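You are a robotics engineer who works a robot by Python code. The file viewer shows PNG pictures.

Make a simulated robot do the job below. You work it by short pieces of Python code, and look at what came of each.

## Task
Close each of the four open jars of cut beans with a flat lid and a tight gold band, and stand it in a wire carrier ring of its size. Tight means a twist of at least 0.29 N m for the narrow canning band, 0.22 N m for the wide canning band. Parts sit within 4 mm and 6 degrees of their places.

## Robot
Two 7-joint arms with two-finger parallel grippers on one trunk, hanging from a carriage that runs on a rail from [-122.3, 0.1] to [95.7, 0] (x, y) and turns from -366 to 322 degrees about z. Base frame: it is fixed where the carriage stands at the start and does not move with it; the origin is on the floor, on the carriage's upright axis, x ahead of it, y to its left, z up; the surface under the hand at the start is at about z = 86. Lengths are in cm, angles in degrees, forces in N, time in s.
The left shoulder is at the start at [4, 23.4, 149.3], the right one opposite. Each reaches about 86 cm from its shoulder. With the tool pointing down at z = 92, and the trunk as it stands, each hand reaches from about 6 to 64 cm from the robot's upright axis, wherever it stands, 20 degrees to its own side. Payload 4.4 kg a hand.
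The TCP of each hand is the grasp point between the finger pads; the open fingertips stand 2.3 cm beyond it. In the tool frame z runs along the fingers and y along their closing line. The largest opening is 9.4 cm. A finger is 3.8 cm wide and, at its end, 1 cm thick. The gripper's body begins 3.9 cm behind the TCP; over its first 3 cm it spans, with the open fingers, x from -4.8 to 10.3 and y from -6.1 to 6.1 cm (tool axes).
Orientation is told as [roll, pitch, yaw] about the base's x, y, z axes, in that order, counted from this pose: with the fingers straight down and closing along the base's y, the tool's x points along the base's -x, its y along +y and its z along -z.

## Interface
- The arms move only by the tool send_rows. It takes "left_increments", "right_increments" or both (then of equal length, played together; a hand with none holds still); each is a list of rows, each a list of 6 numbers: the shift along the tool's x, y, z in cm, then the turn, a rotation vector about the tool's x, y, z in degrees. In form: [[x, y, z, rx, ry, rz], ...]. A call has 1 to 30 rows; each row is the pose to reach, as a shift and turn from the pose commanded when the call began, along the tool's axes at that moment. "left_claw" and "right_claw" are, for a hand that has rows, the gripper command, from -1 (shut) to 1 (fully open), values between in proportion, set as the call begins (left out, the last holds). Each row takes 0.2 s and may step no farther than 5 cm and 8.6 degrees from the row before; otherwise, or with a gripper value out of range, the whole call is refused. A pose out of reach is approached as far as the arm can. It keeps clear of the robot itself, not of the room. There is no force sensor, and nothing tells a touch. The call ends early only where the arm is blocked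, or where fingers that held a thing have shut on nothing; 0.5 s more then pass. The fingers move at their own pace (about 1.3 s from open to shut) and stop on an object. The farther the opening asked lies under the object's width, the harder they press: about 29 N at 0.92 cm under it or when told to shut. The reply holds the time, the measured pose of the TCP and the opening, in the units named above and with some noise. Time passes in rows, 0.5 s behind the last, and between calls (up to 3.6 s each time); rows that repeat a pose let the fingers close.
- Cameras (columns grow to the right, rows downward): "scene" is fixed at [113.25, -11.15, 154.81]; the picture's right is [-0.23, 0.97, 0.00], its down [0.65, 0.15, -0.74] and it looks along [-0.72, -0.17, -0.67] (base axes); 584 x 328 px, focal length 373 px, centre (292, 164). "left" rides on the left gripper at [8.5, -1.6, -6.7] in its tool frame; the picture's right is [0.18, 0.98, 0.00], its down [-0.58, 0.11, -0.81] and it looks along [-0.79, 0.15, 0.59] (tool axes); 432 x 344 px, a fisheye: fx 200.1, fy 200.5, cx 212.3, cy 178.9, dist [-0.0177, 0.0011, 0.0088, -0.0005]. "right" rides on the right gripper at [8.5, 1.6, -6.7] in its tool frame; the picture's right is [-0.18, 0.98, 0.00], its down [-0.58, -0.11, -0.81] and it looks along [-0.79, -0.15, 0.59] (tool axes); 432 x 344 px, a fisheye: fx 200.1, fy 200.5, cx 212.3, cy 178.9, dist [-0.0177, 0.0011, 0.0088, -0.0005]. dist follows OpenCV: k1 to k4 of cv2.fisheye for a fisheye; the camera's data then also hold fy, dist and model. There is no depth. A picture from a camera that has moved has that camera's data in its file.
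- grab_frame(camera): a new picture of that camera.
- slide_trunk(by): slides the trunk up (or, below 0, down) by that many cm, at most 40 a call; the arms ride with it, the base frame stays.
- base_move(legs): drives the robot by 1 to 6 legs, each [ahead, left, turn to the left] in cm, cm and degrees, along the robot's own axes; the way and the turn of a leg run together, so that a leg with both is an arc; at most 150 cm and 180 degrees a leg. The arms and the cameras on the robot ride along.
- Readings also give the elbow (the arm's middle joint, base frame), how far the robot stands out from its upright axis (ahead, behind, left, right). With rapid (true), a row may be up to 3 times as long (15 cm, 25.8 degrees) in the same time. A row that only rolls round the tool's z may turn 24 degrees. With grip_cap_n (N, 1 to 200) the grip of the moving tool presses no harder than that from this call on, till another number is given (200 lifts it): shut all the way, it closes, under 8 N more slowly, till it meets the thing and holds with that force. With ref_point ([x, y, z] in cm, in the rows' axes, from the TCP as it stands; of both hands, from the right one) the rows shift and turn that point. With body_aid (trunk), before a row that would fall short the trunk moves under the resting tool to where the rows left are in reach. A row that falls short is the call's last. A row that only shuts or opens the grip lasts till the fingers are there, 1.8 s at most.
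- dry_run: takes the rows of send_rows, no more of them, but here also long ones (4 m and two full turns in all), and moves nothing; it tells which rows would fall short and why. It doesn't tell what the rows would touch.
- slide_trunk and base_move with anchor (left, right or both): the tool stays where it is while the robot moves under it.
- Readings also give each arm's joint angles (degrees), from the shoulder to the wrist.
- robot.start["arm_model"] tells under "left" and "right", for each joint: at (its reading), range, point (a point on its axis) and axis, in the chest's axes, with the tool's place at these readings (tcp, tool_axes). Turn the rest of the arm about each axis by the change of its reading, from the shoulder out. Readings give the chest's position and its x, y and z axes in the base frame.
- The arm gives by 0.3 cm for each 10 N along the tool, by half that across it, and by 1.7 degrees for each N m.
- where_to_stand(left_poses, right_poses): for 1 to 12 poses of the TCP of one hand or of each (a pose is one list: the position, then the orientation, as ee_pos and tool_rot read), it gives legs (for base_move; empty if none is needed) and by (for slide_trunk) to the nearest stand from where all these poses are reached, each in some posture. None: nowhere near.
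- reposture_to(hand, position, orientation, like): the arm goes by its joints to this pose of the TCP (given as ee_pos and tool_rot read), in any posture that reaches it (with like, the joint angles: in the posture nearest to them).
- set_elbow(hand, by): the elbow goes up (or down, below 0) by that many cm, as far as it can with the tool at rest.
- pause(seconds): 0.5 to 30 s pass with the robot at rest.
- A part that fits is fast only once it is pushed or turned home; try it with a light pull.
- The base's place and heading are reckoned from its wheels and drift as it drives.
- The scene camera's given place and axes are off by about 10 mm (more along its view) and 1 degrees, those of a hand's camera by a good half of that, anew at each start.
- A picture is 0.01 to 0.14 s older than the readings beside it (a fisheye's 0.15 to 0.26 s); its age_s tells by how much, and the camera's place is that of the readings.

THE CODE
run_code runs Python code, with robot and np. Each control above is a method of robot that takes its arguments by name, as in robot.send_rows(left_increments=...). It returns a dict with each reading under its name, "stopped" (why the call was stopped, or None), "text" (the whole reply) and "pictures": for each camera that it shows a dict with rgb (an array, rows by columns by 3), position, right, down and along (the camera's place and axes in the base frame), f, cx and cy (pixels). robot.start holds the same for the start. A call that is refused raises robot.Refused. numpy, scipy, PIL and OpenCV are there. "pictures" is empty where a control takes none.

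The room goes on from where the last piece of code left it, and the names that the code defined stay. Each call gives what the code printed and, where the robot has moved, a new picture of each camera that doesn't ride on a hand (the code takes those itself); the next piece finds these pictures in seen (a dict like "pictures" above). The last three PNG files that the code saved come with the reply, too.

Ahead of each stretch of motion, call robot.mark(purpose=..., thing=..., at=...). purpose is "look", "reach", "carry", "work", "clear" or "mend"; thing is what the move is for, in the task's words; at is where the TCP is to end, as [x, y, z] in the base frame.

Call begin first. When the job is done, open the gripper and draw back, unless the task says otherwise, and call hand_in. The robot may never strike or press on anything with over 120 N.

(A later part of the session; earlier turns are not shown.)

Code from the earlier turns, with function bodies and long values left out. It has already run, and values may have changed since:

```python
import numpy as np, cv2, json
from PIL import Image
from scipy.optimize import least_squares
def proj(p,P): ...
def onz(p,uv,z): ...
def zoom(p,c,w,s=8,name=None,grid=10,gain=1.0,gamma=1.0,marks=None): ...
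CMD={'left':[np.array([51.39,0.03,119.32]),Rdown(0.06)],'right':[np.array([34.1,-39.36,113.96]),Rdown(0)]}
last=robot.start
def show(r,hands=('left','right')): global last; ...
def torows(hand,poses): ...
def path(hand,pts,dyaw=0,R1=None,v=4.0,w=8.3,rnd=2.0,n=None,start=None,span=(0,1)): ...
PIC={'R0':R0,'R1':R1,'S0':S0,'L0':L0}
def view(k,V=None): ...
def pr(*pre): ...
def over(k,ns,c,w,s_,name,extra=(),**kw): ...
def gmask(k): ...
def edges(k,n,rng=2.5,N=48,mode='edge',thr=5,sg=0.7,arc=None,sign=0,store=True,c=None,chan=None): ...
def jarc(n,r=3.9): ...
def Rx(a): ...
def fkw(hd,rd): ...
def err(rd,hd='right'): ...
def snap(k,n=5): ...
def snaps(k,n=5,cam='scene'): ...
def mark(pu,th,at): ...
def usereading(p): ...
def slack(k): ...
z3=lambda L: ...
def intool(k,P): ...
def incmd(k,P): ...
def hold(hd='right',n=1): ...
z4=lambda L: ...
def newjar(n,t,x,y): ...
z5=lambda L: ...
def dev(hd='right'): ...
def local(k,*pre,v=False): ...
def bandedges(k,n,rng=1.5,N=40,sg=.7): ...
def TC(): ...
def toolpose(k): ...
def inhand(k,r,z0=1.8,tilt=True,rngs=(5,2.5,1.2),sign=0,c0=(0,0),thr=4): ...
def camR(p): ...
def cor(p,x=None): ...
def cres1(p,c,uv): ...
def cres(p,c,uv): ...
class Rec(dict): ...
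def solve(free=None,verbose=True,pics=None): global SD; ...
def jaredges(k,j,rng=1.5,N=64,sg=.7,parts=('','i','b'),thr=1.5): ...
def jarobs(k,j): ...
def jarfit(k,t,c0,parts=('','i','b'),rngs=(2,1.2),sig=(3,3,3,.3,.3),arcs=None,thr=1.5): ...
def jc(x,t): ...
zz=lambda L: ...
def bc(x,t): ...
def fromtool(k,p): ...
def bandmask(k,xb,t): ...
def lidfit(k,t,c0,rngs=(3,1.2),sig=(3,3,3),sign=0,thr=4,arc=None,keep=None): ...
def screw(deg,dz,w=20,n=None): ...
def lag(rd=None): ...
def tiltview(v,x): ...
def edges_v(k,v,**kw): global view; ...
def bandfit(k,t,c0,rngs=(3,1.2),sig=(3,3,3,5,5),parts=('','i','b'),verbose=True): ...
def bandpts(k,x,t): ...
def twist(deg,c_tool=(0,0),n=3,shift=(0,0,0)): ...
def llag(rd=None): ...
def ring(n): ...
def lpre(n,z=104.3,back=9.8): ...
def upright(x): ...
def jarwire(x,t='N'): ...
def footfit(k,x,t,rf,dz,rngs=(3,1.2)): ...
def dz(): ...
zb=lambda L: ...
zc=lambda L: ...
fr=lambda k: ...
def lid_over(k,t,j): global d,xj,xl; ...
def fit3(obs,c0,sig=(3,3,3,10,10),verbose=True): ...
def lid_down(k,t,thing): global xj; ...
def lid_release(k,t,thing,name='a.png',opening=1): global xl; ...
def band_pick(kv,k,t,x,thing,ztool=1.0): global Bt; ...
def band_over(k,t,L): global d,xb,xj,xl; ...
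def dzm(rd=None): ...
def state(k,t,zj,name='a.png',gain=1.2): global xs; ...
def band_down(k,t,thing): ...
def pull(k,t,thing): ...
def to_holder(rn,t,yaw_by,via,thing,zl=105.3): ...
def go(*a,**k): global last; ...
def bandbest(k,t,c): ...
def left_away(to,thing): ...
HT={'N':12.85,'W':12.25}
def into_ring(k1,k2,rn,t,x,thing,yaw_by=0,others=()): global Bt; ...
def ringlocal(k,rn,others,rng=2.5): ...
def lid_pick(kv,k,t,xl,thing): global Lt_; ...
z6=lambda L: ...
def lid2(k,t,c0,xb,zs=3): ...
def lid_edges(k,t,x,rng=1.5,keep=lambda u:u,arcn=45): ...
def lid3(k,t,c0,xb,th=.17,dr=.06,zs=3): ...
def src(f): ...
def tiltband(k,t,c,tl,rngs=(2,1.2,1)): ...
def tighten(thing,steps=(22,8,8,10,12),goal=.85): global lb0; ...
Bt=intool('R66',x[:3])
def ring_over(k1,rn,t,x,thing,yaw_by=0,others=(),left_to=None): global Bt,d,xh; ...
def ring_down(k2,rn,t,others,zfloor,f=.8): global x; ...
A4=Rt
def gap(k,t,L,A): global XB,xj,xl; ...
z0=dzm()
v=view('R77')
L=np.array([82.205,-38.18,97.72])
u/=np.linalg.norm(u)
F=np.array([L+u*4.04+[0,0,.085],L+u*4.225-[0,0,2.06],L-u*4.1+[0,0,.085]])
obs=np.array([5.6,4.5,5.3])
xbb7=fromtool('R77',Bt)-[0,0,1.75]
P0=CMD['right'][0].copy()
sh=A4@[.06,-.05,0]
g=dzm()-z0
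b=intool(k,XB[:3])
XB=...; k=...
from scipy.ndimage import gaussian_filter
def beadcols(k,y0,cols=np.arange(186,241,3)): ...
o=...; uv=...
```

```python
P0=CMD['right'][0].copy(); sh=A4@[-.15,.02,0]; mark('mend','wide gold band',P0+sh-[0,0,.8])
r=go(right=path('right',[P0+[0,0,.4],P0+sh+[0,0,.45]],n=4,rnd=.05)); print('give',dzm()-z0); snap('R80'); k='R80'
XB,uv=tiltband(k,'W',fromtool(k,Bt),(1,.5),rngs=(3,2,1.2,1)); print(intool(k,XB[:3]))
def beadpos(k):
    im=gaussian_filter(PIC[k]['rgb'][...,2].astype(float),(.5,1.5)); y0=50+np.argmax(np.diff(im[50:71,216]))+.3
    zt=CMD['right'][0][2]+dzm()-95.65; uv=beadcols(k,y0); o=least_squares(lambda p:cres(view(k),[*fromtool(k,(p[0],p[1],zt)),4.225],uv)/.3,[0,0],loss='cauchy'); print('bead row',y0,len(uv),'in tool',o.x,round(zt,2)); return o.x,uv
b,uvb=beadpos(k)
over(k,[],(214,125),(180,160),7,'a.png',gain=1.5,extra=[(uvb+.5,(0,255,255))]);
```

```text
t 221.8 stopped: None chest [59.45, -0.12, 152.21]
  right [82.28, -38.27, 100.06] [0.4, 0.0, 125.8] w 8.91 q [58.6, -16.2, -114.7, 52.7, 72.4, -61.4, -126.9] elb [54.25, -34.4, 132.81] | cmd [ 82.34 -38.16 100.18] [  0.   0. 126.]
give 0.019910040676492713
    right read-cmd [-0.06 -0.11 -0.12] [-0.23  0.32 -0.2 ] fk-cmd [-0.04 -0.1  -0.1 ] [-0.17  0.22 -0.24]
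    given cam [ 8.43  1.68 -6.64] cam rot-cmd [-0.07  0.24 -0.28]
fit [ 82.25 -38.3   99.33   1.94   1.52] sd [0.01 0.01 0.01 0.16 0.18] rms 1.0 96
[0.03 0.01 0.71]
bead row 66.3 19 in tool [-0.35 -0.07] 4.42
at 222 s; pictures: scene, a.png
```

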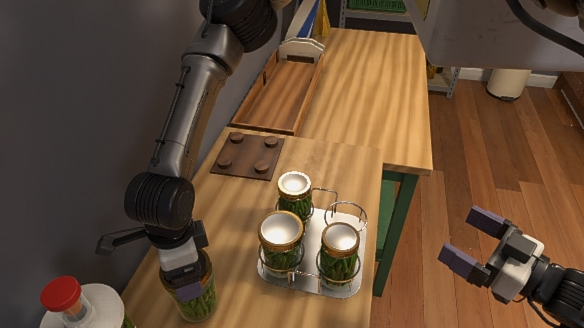

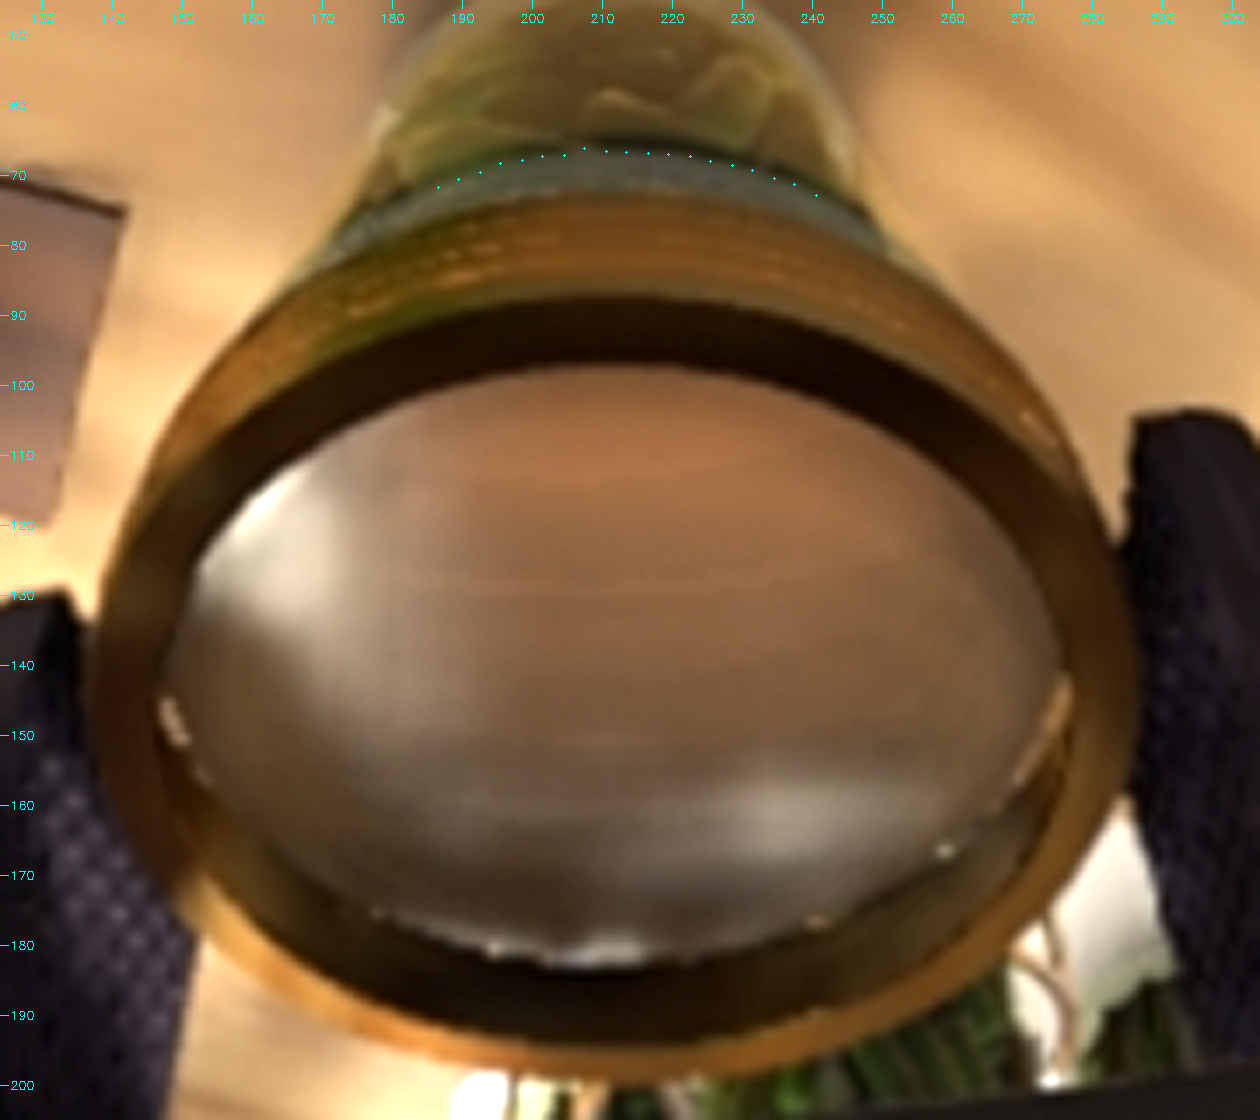

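```python
P0=CMD['right'][0].copy(); sh=A4@[-.22,-.02,0]
r=go(right=path('right',[P0+sh+[0,0,.05]],n=2)); print('give',dzm()-z0); snap('R81'); k='R81'
XB,uv=tiltband(k,'W',fromtool(k,Bt),(2,1.5),rngs=(3,2,1.2,1)); print(intool(k,XB[:3]))
b,uvb=beadpos(k)
over(k,[],(214,125),(180,160),7,'a.png',gain=1.5,extra=[(uvb+.5,(0,255,255))]);
```

```text
t 222.6 stopped: None chest [59.45, -0.11, 152.22]
  right [82.28, -38.01, 100.16] [0.4, 0.0, 125.8] w 8.91 q [58.7, -16.0, -114.8, 53.6, 72.1, -61.5, -126.2] elb [54.42, -34.54, 132.96] | cmd [ 82.23 -37.97 100.23] [  0.   0. 126.]
give 0.05433152516360451
    right read-cmd [ 0.05 -0.04 -0.07] [-0.23  0.32 -0.2 ] fk-cmd [ 0.03  0.02 -0.08] [-0.18  0.21 -0.16]
    given cam [ 8.44  1.71 -6.63] cam rot-cmd [-0.19  0.36 -0.33]
fit [ 82.24 -38.01  99.38   2.26   1.16] sd [0.01 0.01 0.01 0.15 0.18] rms 0.97 97
[ 0.01 -0.02  0.76]
bead row 61.3 19 in tool [-0.06 -0.13] 4.5
at 223 s; pictures: scene, a.png
```

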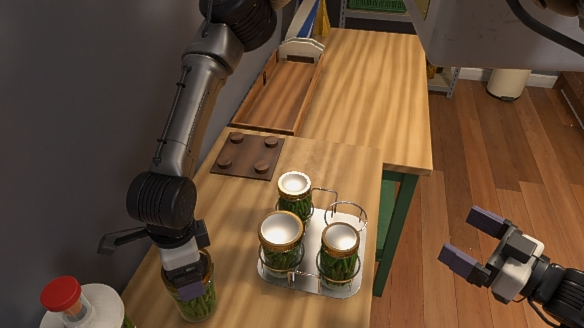

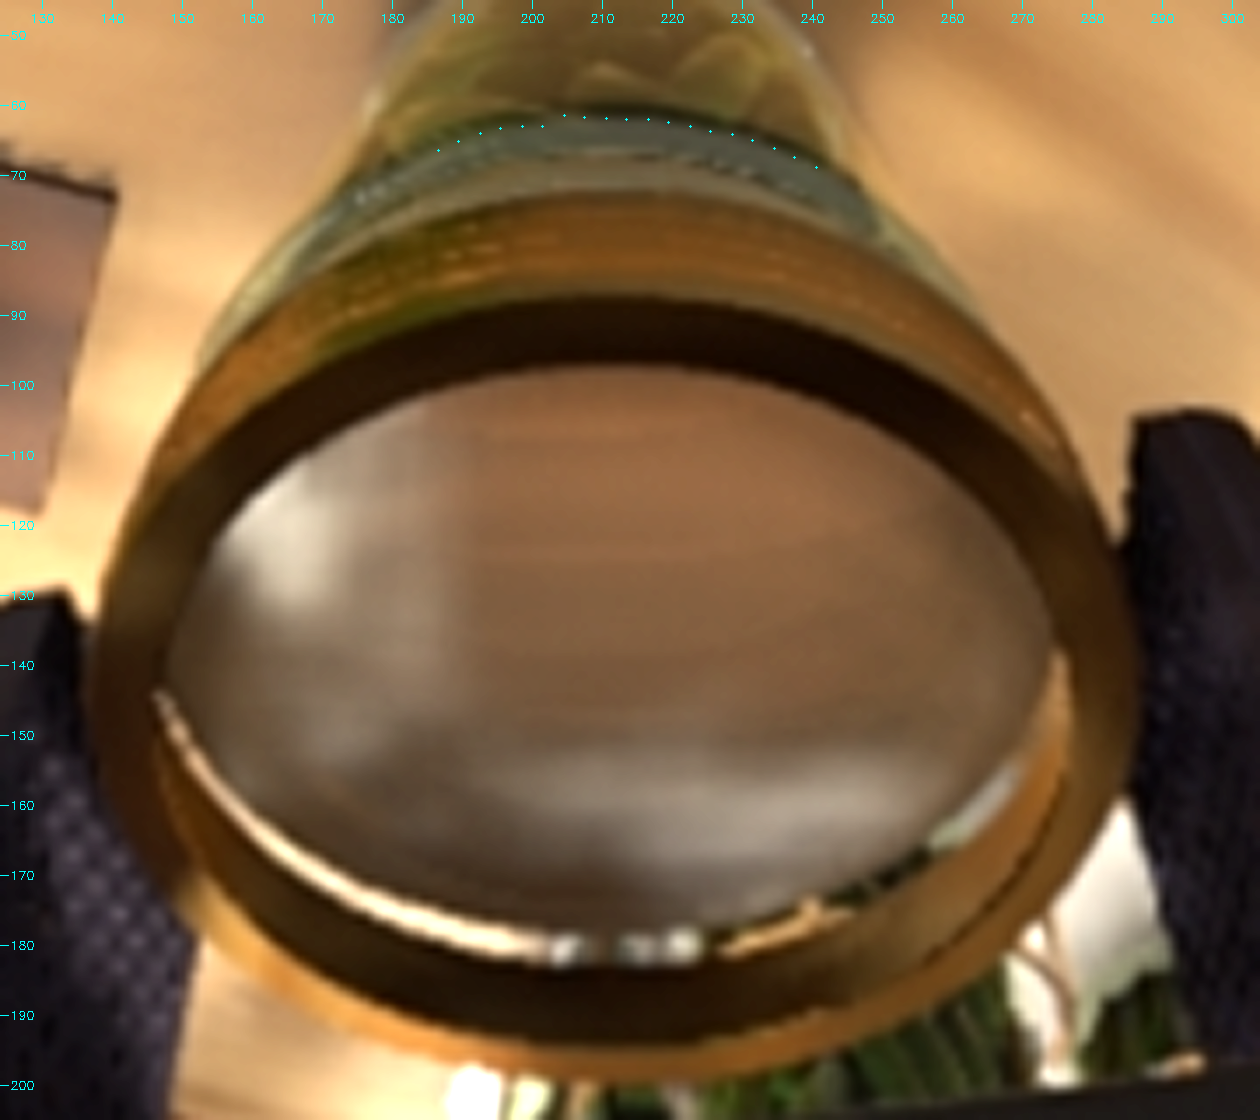

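```python
P0=CMD['right'][0].copy(); sh=A4@[.0,-.07,0]
r=go(right=path('right',[P0+sh-[0,0,.08],P0+sh-[0,0,.75]],n=5,rnd=.04)); g=dzm()-z0; print('give',g); snap('R82'); k='R82'
XB,uv=tiltband(k,'W',fromtool(k,Bt),(2,1.2),rngs=(3,2,1.2,1)); print(intool(k,XB[:3]))
b,uvb=beadpos(k)
over(k,[],(214,125),(180,160),7,'a.png',gain=1.5,extra=[(uvb+.5,(0,255,255))]);
```

```text
t 223.8 stopped: None chest [59.45, -0.12, 152.22]
  right [82.23, -37.95, 99.47] [0.4, 0.0, 125.8] w 8.91 q [57.8, -16.6, -114.9, 51.5, 72.1, -61.0, -127.4] elb [54.4, -34.12, 132.71] | cmd [ 82.28 -37.93  99.48] [  0.   0. 126.]
give 0.1327046127985767
    right read-cmd [-0.05 -0.02 -0.01] [-0.23  0.32 -0.2 ] fk-cmd [ 0.02 -0.17  0.02] [-0.25  0.27 -0.15]
    given cam [ 8.58  1.68 -6.63] cam rot-cmd [-0.08  0.28 -0.3 ]
fit [ 82.24 -38.07  98.74   1.99   1.27] sd [0.01 0.01 0.01 0.15 0.17] rms 0.93 101
[0.04 0.01 0.71]
bead row 64.3 19 in tool [-0.07  0.03] 3.83
at 224 s; pictures: scene, a.png
```

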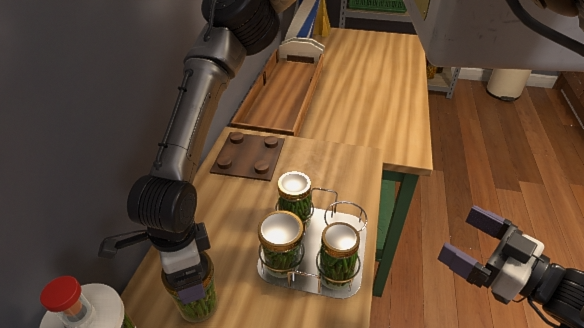

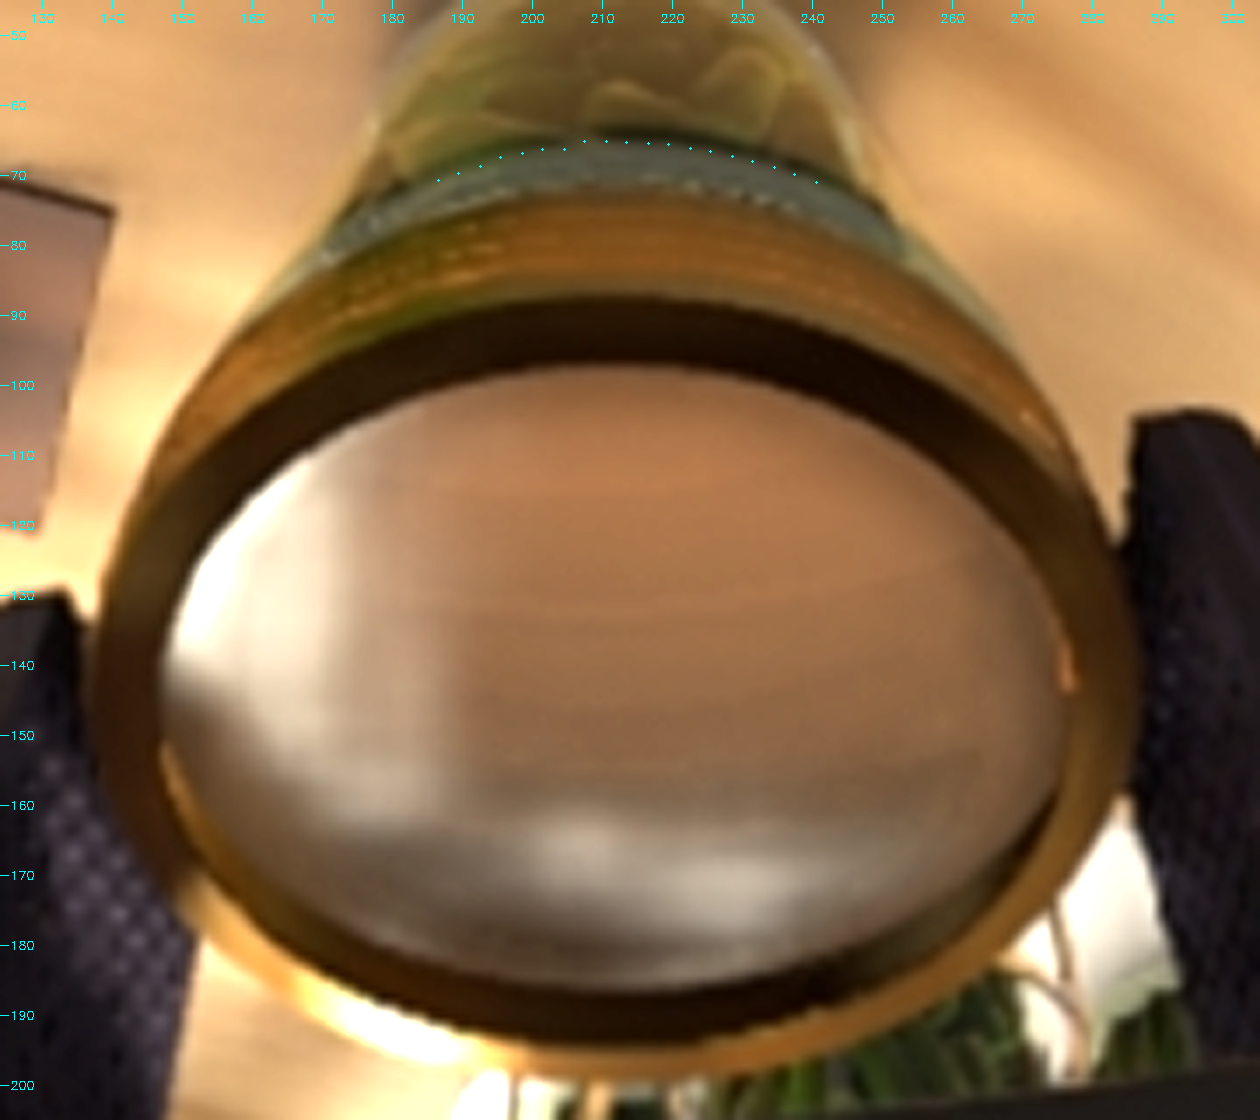

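```python
P0=CMD['right'][0].copy(); sh=A4@[-.05,.03,0]; mark('carry','wide gold band',P0+sh-[0,0,.65])
r=go(right=path('right',[P0+sh-[0,0,.65]],n=4)); g=dzm()-z0; print('give',g); snap('R83'); k='R83'
XB,uv=tiltband(k,'W',fromtool(k,Bt),(1,.6),rngs=(3,2,1.2,1)); print(intool(k,XB[:3]))
over(k,[],(214,125),(180,160),7,'a.png',gain=1.3,extra=[(bandpts(k,XB,'W'),(255,0,0))]);
print(robot.dry_run(right_increments=torows('right',screw(170,.27)))['text'])
```

```text
t 224.7 stopped: None chest [59.46, -0.14, 152.24]
  right [82.33, -37.99, 99.14] [0.4, 0.2, 125.8] w 8.91 q [57.3, -16.7, -115.0, 51.0, 71.8, -60.7, -127.4] elb [54.76, -33.98, 131.95] | cmd [ 82.23 -37.9   98.83] [  0.   0. 126.]
give 0.4444276315037001
    right read-cmd [ 0.1  -0.09  0.31] [-0.4   0.21 -0.2 ] fk-cmd [ 0.03 -0.12  0.32] [-0.31  0.22 -0.29]
    given cam [ 8.48  1.75 -6.72] cam rot-cmd [-0.31  0.34 -0.26]
fit [ 82.24 -38.03  98.43  -0.42  -0.2 ] sd [0.01 0.01 0.01 0.14 0.15] rms 0.93 111
[-0.01  0.01  0.72]
every row is in reach
at 225 s; pictures: scene, a.png
```

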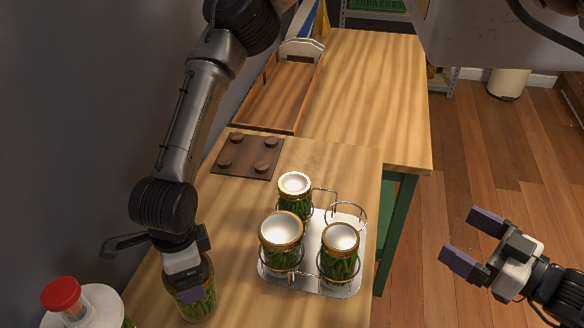

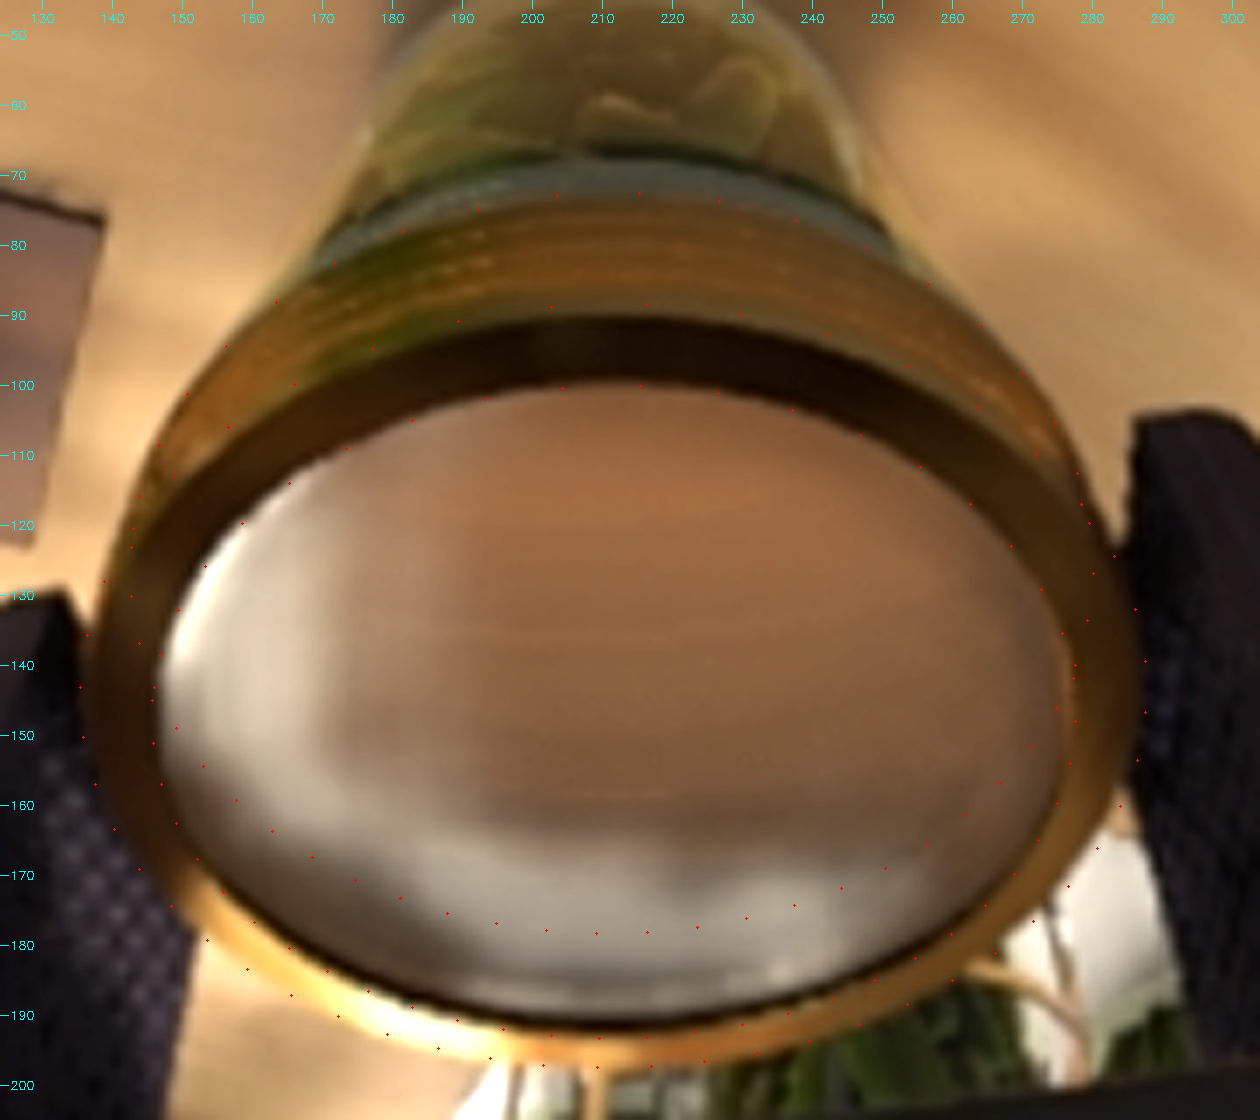

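```python
mark('work','wide gold band',CMD['right'][0]-[0,0,.33])
pp=screw(288,.33); n=len(pp); pp=[(P+np.array([0,-.1,0])*min(1,(i+1)/4),R) for i,(P,R) in enumerate(pp)]
r=go(right=pp); print('give',dzm(),'lag',lag()); snap('R84'); state('R84','W',.3);
```

```text
t 228.4 stopped: None chest [59.45, -0.13, 152.21]
  right [82.23, -38.06, 98.65] [0.0, 0.0, -161.8] w 8.89 q [39.5, -14.8, -79.5, 49.7, 37.3, -75.9, 147.2] elb [52.76, -28.15, 125.44] | cmd [ 82.23 -38.    98.5 ] [   0.    0. -162.]
give 0.1486413700256719 lag 0.23
    right read-cmd [-0.   -0.06  0.15] [-0.  -0.   0.2] fk-cmd [-0.06 -0.1   0.14] [-0.12  0.19  0.26]
    given cam [ 8.31  1.57 -6.73] cam rot-cmd [-0.13  0.16  0.27]
fit [ 82.13 -38.07  98.     0.74  -0.24] sd [0.01 0.01 0.01 0.17 0.14] rms 1.03 98
fit [ 82.13 -38.08  97.84  -0.     0.  ] sd [0.02 0.02 0.06 0.1  0.1 ] rms 0.69 12
band [-0.01 -0.03  0.67] above rim 0.16
at 228 s; pictures: scene, a.png
```

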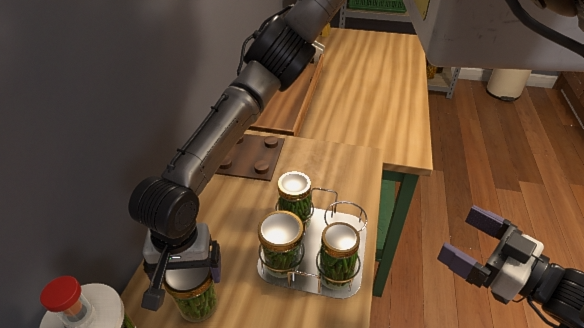

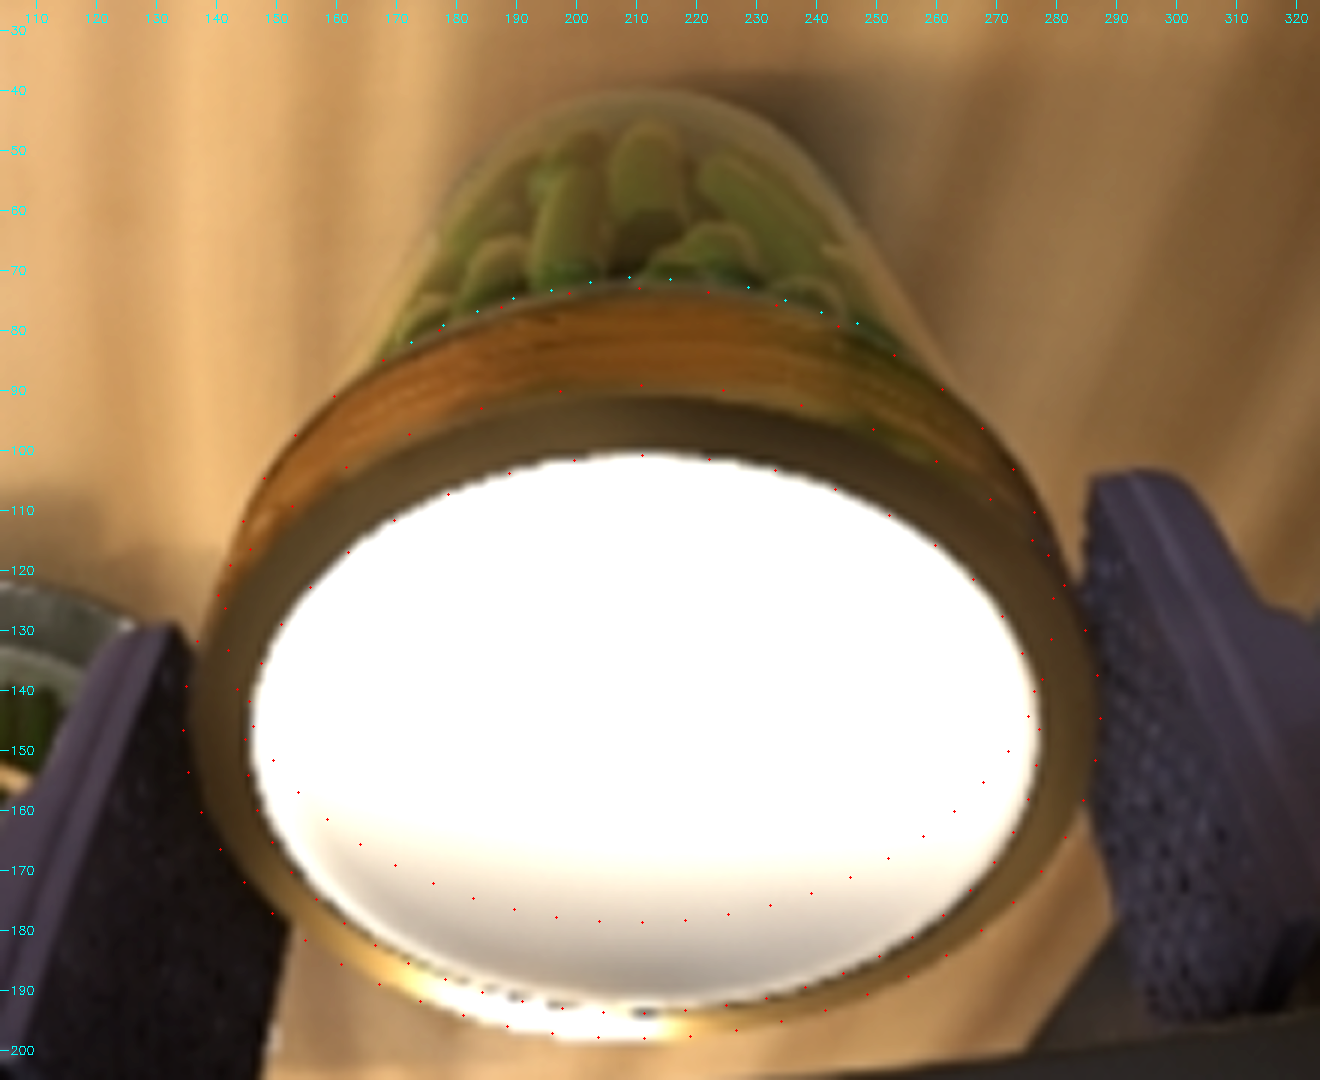

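```python
Bt=np.array([-.03,0,.74]); pull('R85','W','wide jar')
Image.fromarray(np.hstack([zoom(PIC[k],(214,120),(220,180),3,gain=1.2) for k in('R84','R85')])).save('a.png')
```

```text
t 229.6 stopped: None chest [59.44, -0.1, 152.22]
  right [82.03, -37.88, 99.4] [0.0, -0.2, -162.0] w 8.85 q [39.7, -14.2, -79.0, 51.8, 37.2, -77.4, 148.0] elb [52.37, -28.66, 125.25] | cmd [ 82.23 -38.    99.7 ] [   0.    0. -162.]
give -0.2667210219777729
    right read-cmd [-0.2   0.12 -0.3 ] [-0.06  0.19  0.  ] fk-cmd [-0.05 -0.08 -0.24] [-0.04  0.13 -0.03]
    given cam [ 8.38  1.65 -6.73] cam rot-cmd [-0.06  0.28 -0.09]
fit [ 82.   -37.94  98.76   0.75  -0.09] sd [0.01 0.01 0.01 0.17 0.15] rms 1.01 93
fit [ 82.   -37.96  98.57  -0.     0.  ] sd [0.02 0.02 0.06 0.1  0.1 ] rms 0.75 12
band [-0.01 -0.02  0.68] above rim 0.18
at 230 s; pictures: scene, a.png
```

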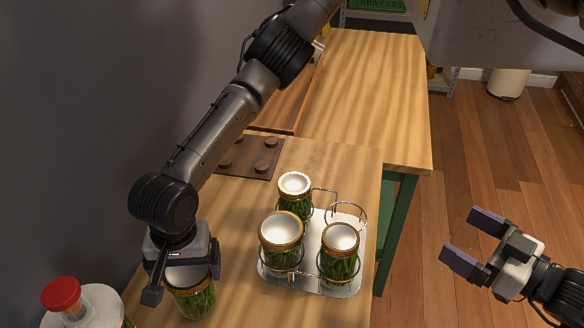

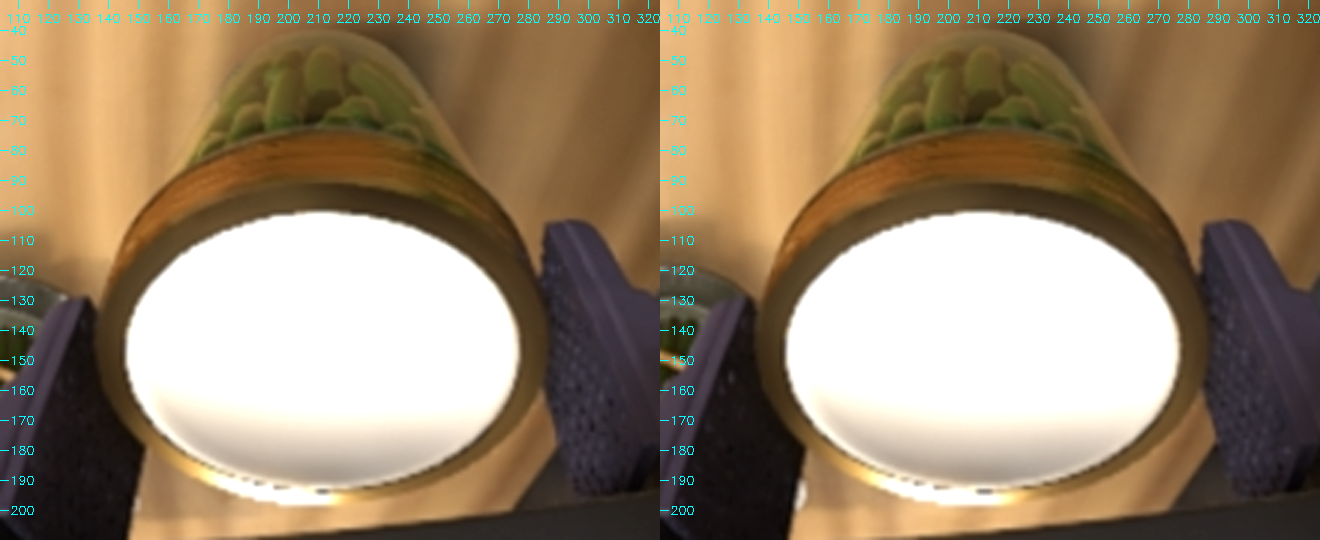

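```python
ok=to_holder('r2','W',100,[],'wide jar'); print(ok)
snaps('L86',cam='left'); snap('R86')
Image.fromarray(np.hstack([zoom(PIC['L86'],(216,172),(432,344),2,gain=1.5),zoom(PIC['R86'],(216,172),(432,344),2,gain=1.3)])).save('a.png')
```

```text
25 every row is in reach
t 234.9 stopped: None chest [59.34, -0.08, 152.1]
  left [58.45, -12.36, 105.17] [26.1, -90.0, -146.3] w 9.39 q [-34.9, 16.6, -49.5, 100.0, 21.3, 29.8, -35.4] elb [88.73, 19.9, 120.78] | cmd [ 58.34 -12.22 105.3 ] [-120.  -90.    0.]
  right [57.85, -13.06, 114.51] [0.1, 0.1, -62.1] w 8.84 q [47.5, 15.5, -112.0, 139.1, 38.9, -101.5, 107.4] elb [33.87, -34.72, 126.43] | cmd [ 58.08 -12.98 114.59] [  0.   0. -62.]
    left read-cmd [ 0.11 -0.14 -0.13] [ 0.   0.  -0.2] fk-cmd [ 0.1  -0.25 -0.25] [0.01 0.02 0.02]
    right read-cmd [-0.23 -0.08 -0.08] [ 0.14 -0.04 -0.1 ] fk-cmd [-0.2  -0.16 -0.27] [ 0.05 -0.13 -0.16]
True
    right read-cmd [-0.23 -0.08 -0.08] [ 0.14 -0.04 -0.1 ] fk-cmd [-0.2  -0.16 -0.27] [ 0.05 -0.13 -0.16]
    given cam [ 8.46  1.44 -6.66] cam rot-cmd [ 0.03  0.01 -0.18]
at 235 s; pictures: scene, a.png
```

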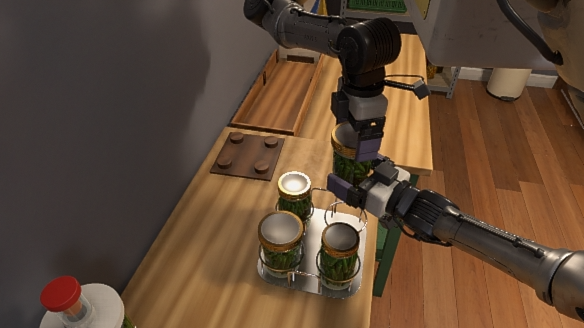

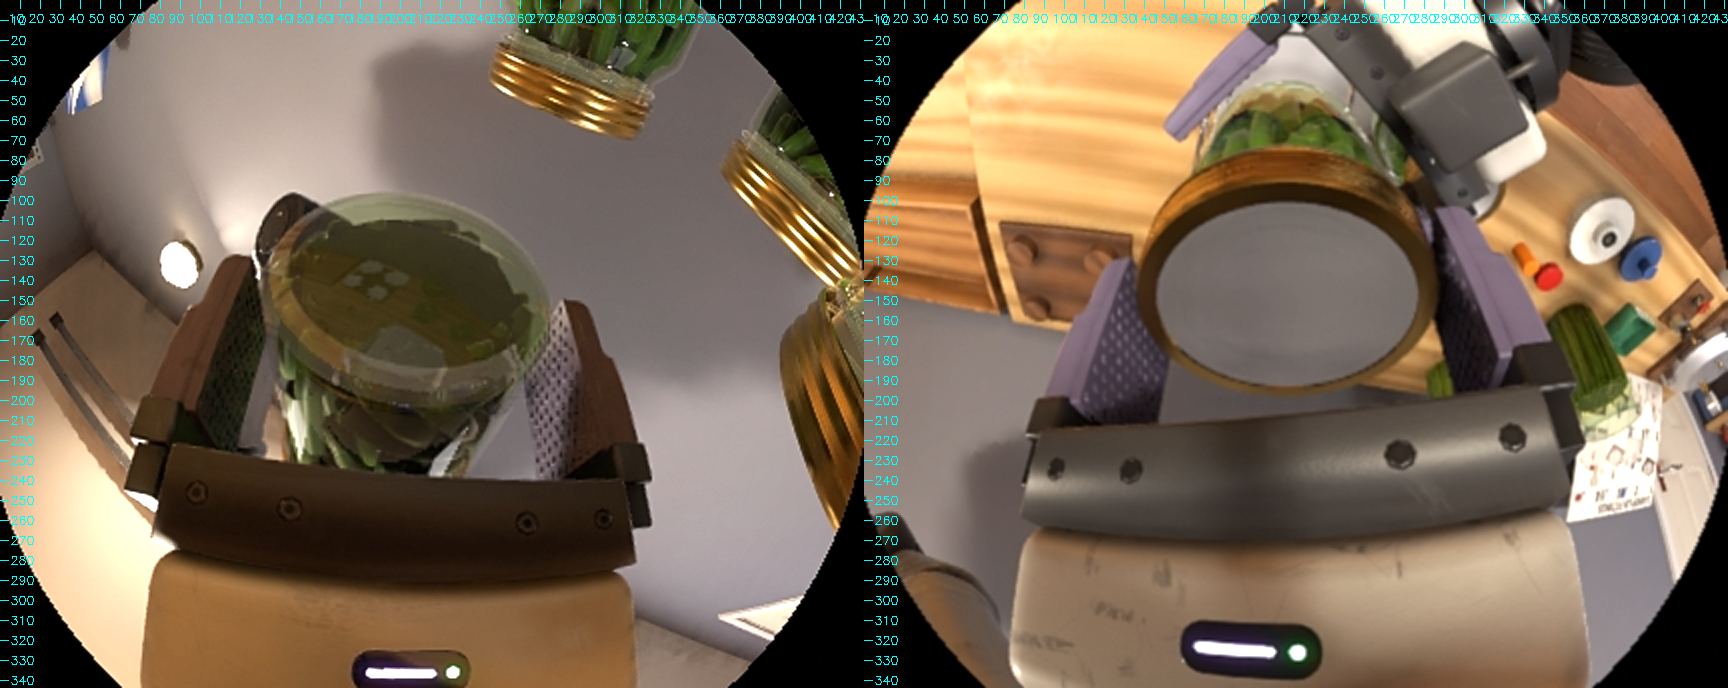

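```python
tighten('wide gold band',steps=(22,9,9))
```

```text
t 236.4 stopped: None chest [59.34, -0.08, 152.1]
  left [58.43, -12.32, 105.14] [51.0, -89.7, -171.1] w 7.95 q [-34.9, 16.6, -49.5, 99.9, 21.2, 29.7, -35.5] elb [88.73, 19.9, 120.78] | cmd [ 58.34 -12.22 105.3 ] [-120.  -90.    0.]
base -0.24 -0.1
    left read-cmd [ 0.09 -0.1  -0.16] [ 0.05 -0.3  -0.1 ] fk-cmd [ 0.08 -0.2  -0.34] [ 0.03 -0.24 -0.1 ]
    right read-cmd [-0.19 -0.09 -0.08] [-0.13 -0.41 -0.3 ] fk-cmd [-0.23 -0.16 -0.28] [-0.03 -0.34 -0.17]
    right read-cmd [-0.19 -0.09 -0.08] [-0.13 -0.41 -0.3 ] fk-cmd [-0.23 -0.16 -0.28] [-0.03 -0.34 -0.17]
    given cam [ 8.33  1.49 -6.65] cam rot-cmd [ 0.01 -0.35 -0.19]
turned 22 lag 1.12 left -0.96 w 8.61 7.95 j7 125.9
t 238.1 stopped: None chest [59.34, -0.08, 152.06]
  left [58.52, -12.31, 105.1] [6.3, -89.8, -127.4] w 7.95 q [-34.4, 17.2, -49.9, 100.2, 21.2, 29.1, -35.0] elb [88.99, 19.45, 120.91] | cmd [ 58.34 -12.22 105.3 ] [-120.  -90.    0.]
  right [58.03, -12.92, 114.57] [0.1, 0.1, -82.9] w 8.61 q [44.8, 16.2, -109.7, 139.2, 37.9, -103.7, 125.9] elb [33.19, -33.61, 125.58] | cmd [ 58.09 -12.98 114.56] [  0.   0. -84.]
    right read-cmd [-0.06  0.06  0.01] [ 0.11 -0.09  1.1 ] fk-cmd [-0.16 -0.05 -0.16] [ 0.08 -0.09  1.14]
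    given cam [ 8.28  1.38 -6.66] cam rot-cmd [-0.04 -0.    1.06]
at 238 s; pictures: scene, a.png, b.png
```

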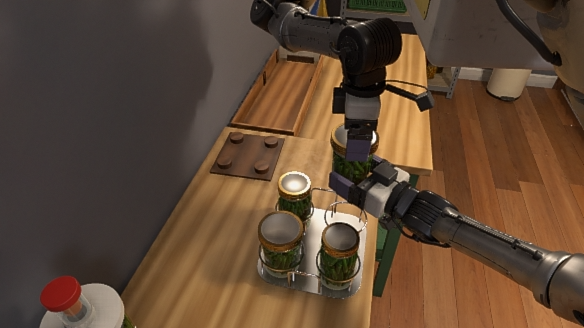

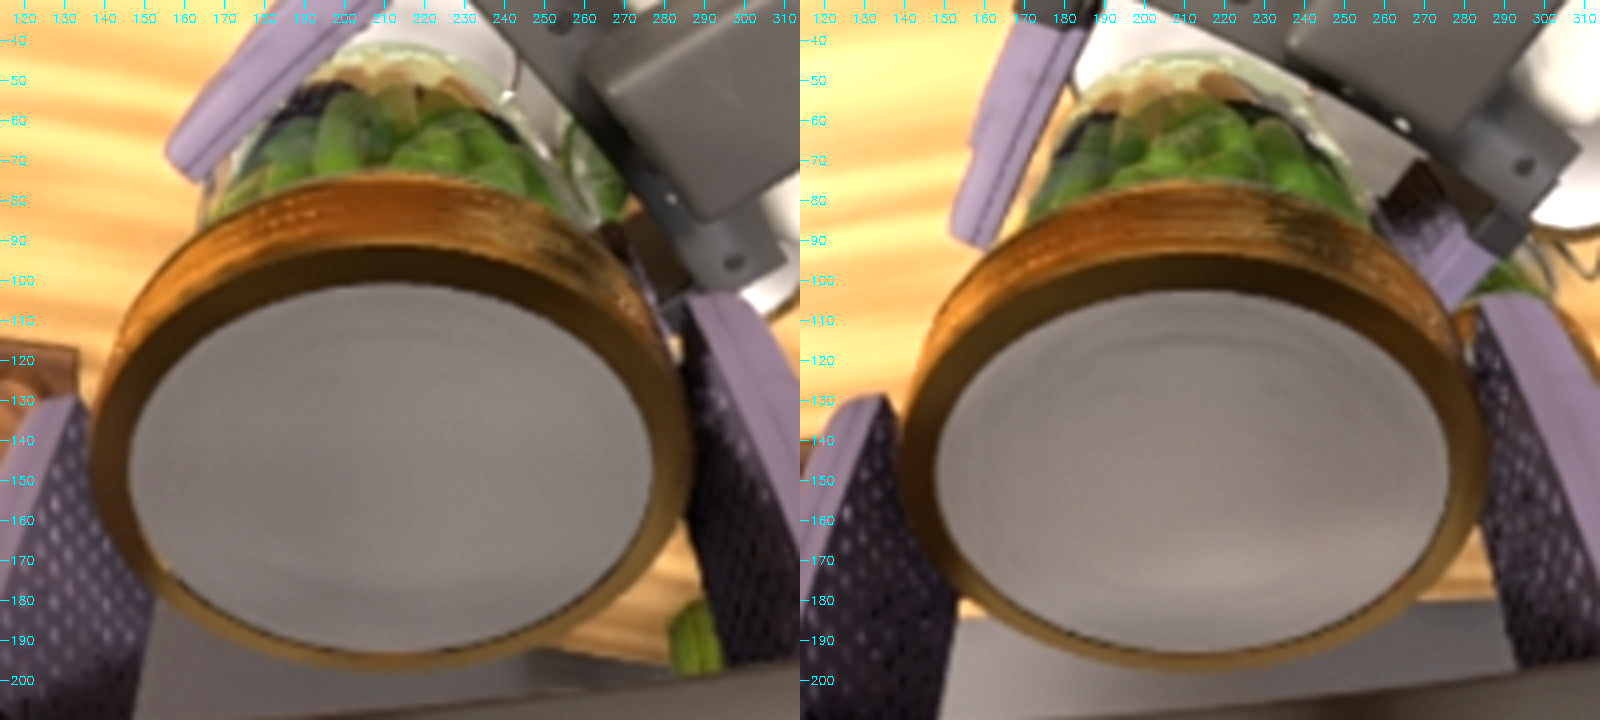

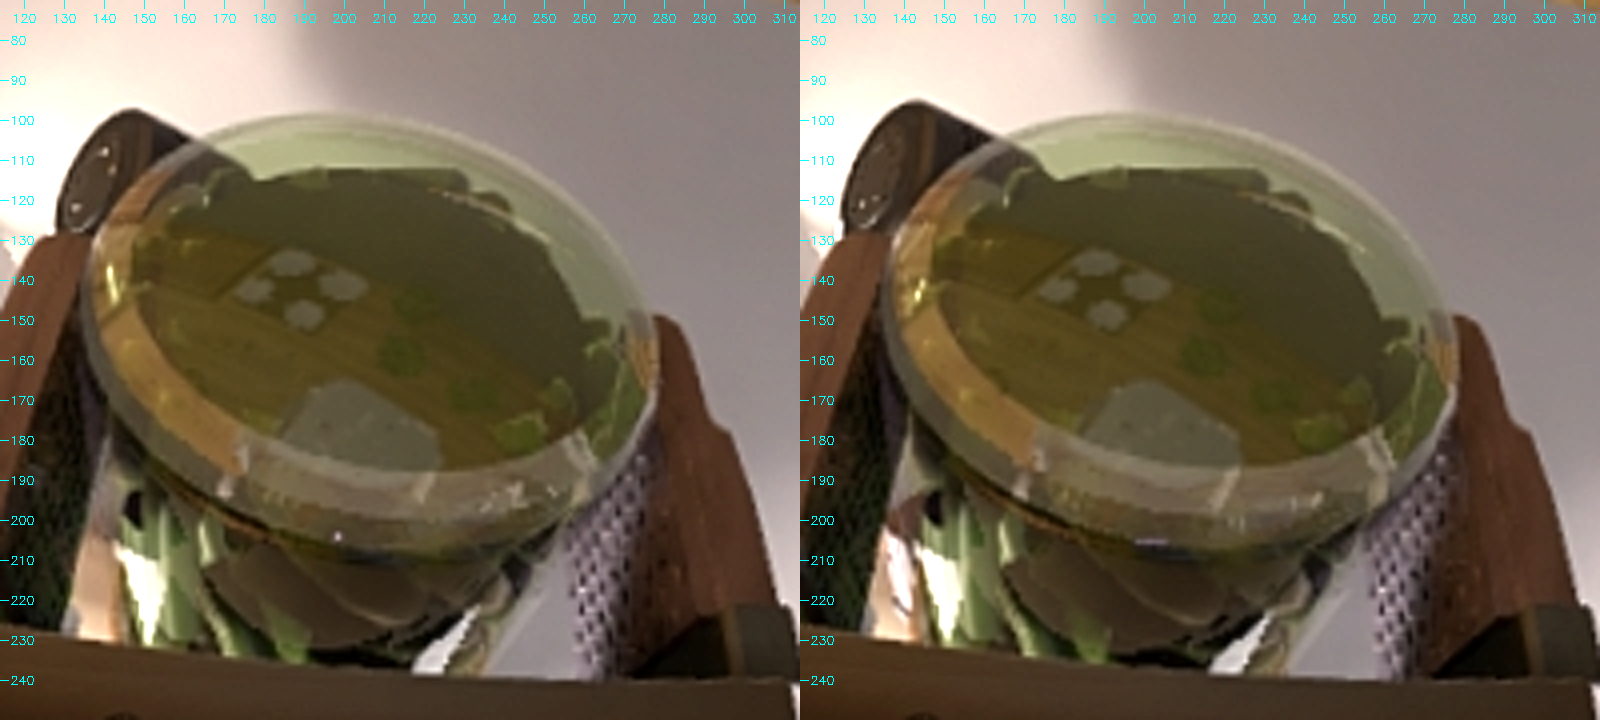

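```python
left_away(lpre('r2',105.3,25),'wide jar'); snap('R87'); x,uv=bandbest('R87','W',Bt); Bt=intool('R87',x[:3])
cf,uv=footfit('R87',x,'W',3.56,.43-HT['W']); print(cf)
over('R87',[list(cf)],(214,115),(220,180),5,'a.png',gain=1.2,extra=[(bandpts('R87',x,'W'),(255,0,0))]);
```

```text
dry [10] every row is in reach
t 241.4 stopped: None chest [59.34, -0.09, 152.1]
  left [70.5, 8.6, 105.31] [11.1, -89.8, -131.2] w 9.4 q [-51.9, 34.8, -51.1, 93.9, 18.2, 60.6, -33.2] elb [98.84, 26.52, 130.64] | cmd [ 70.44   8.64 105.3 ] [-120.  -90.    0.]
    right read-cmd [-0.22  0.1  -0.1 ] [0.08 0.21 0.  ] fk-cmd [-0.26 -0.11 -0.33] [-0.05  0.33 -0.1 ]
    given cam [ 8.25  1.58 -6.6 ] cam rot-cmd [-0.03  0.27 -0.01]
band [ 57.87 -13.29 113.47  -0.11   0.13] score 77.6 in tool [-0.27 -0.02  0.91]
[ 57.88 -13.29 101.65   3.56]
at 241 s; pictures: scene, a.png
```

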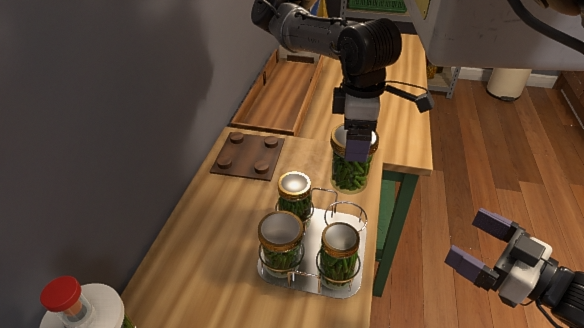

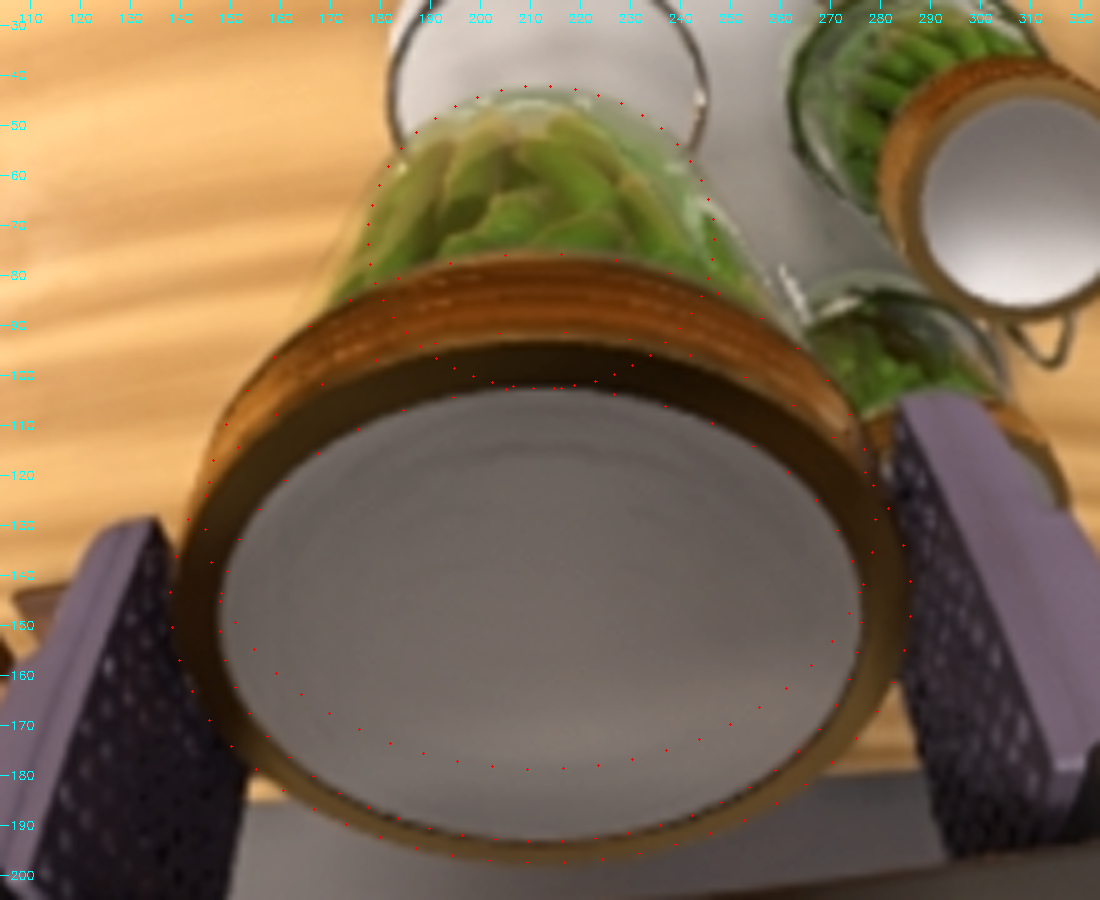

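```python
def ringlocal(k,rn,others,rng=2.5):
    for g in(rng,1.3):
        for n in(rn,)+tuple(others): edges(k,n,g,N=64,mode='ridge',sg=.8,arc=(0,70) if n==rn else (0,60),thr=6)
        local(k)
    pr(k+'d')
ring_over('R88','r2','W',x,'wide jar',others=('r4',))
over('R88',['r2','r4'],(240,80),(240,160),6,'a.png');
```

```text
dry [7] every row is in reach
t 243.3 stopped: None chest [59.34, -0.08, 152.07]
  right [58.08, -12.76, 105.18] [-0.1, 0.1, -84.0] w 8.61 q [40.6, 18.3, -116.0, 125.5, 28.9, -90.8, 121.4] elb [31.07, -31.24, 123.82] | cmd [ 58.09 -12.74 105.26] [  0.   0. -84.]
    right read-cmd [-0.01 -0.02 -0.08] [0.09 0.11 0.  ] fk-cmd [-0.12 -0.01 -0.3 ] [0.08 0.21 0.02]
    given cam [ 8.39  1.41 -6.58] cam rot-cmd [-0.05  0.23 -0.  ]
R88d0=-0.02(0.04)  R88d1=0.02(0.04)  R88d2=0.07(0.07)  R88d3=-0.00(0.09)  R88d4=0.01(0.09)  R88d5=0.03(0.09)
band [ 57.98 -13.06 104.24  -0.07   0.04] score 71.0 in tool [-0.28 -0.02  0.92]
foot [ 58.   -13.04  92.42   3.56] ring [ 58.09 -13.01  90.98]
d [0.1  0.04 0.  ]
at 243 s; pictures: scene, a.png
```

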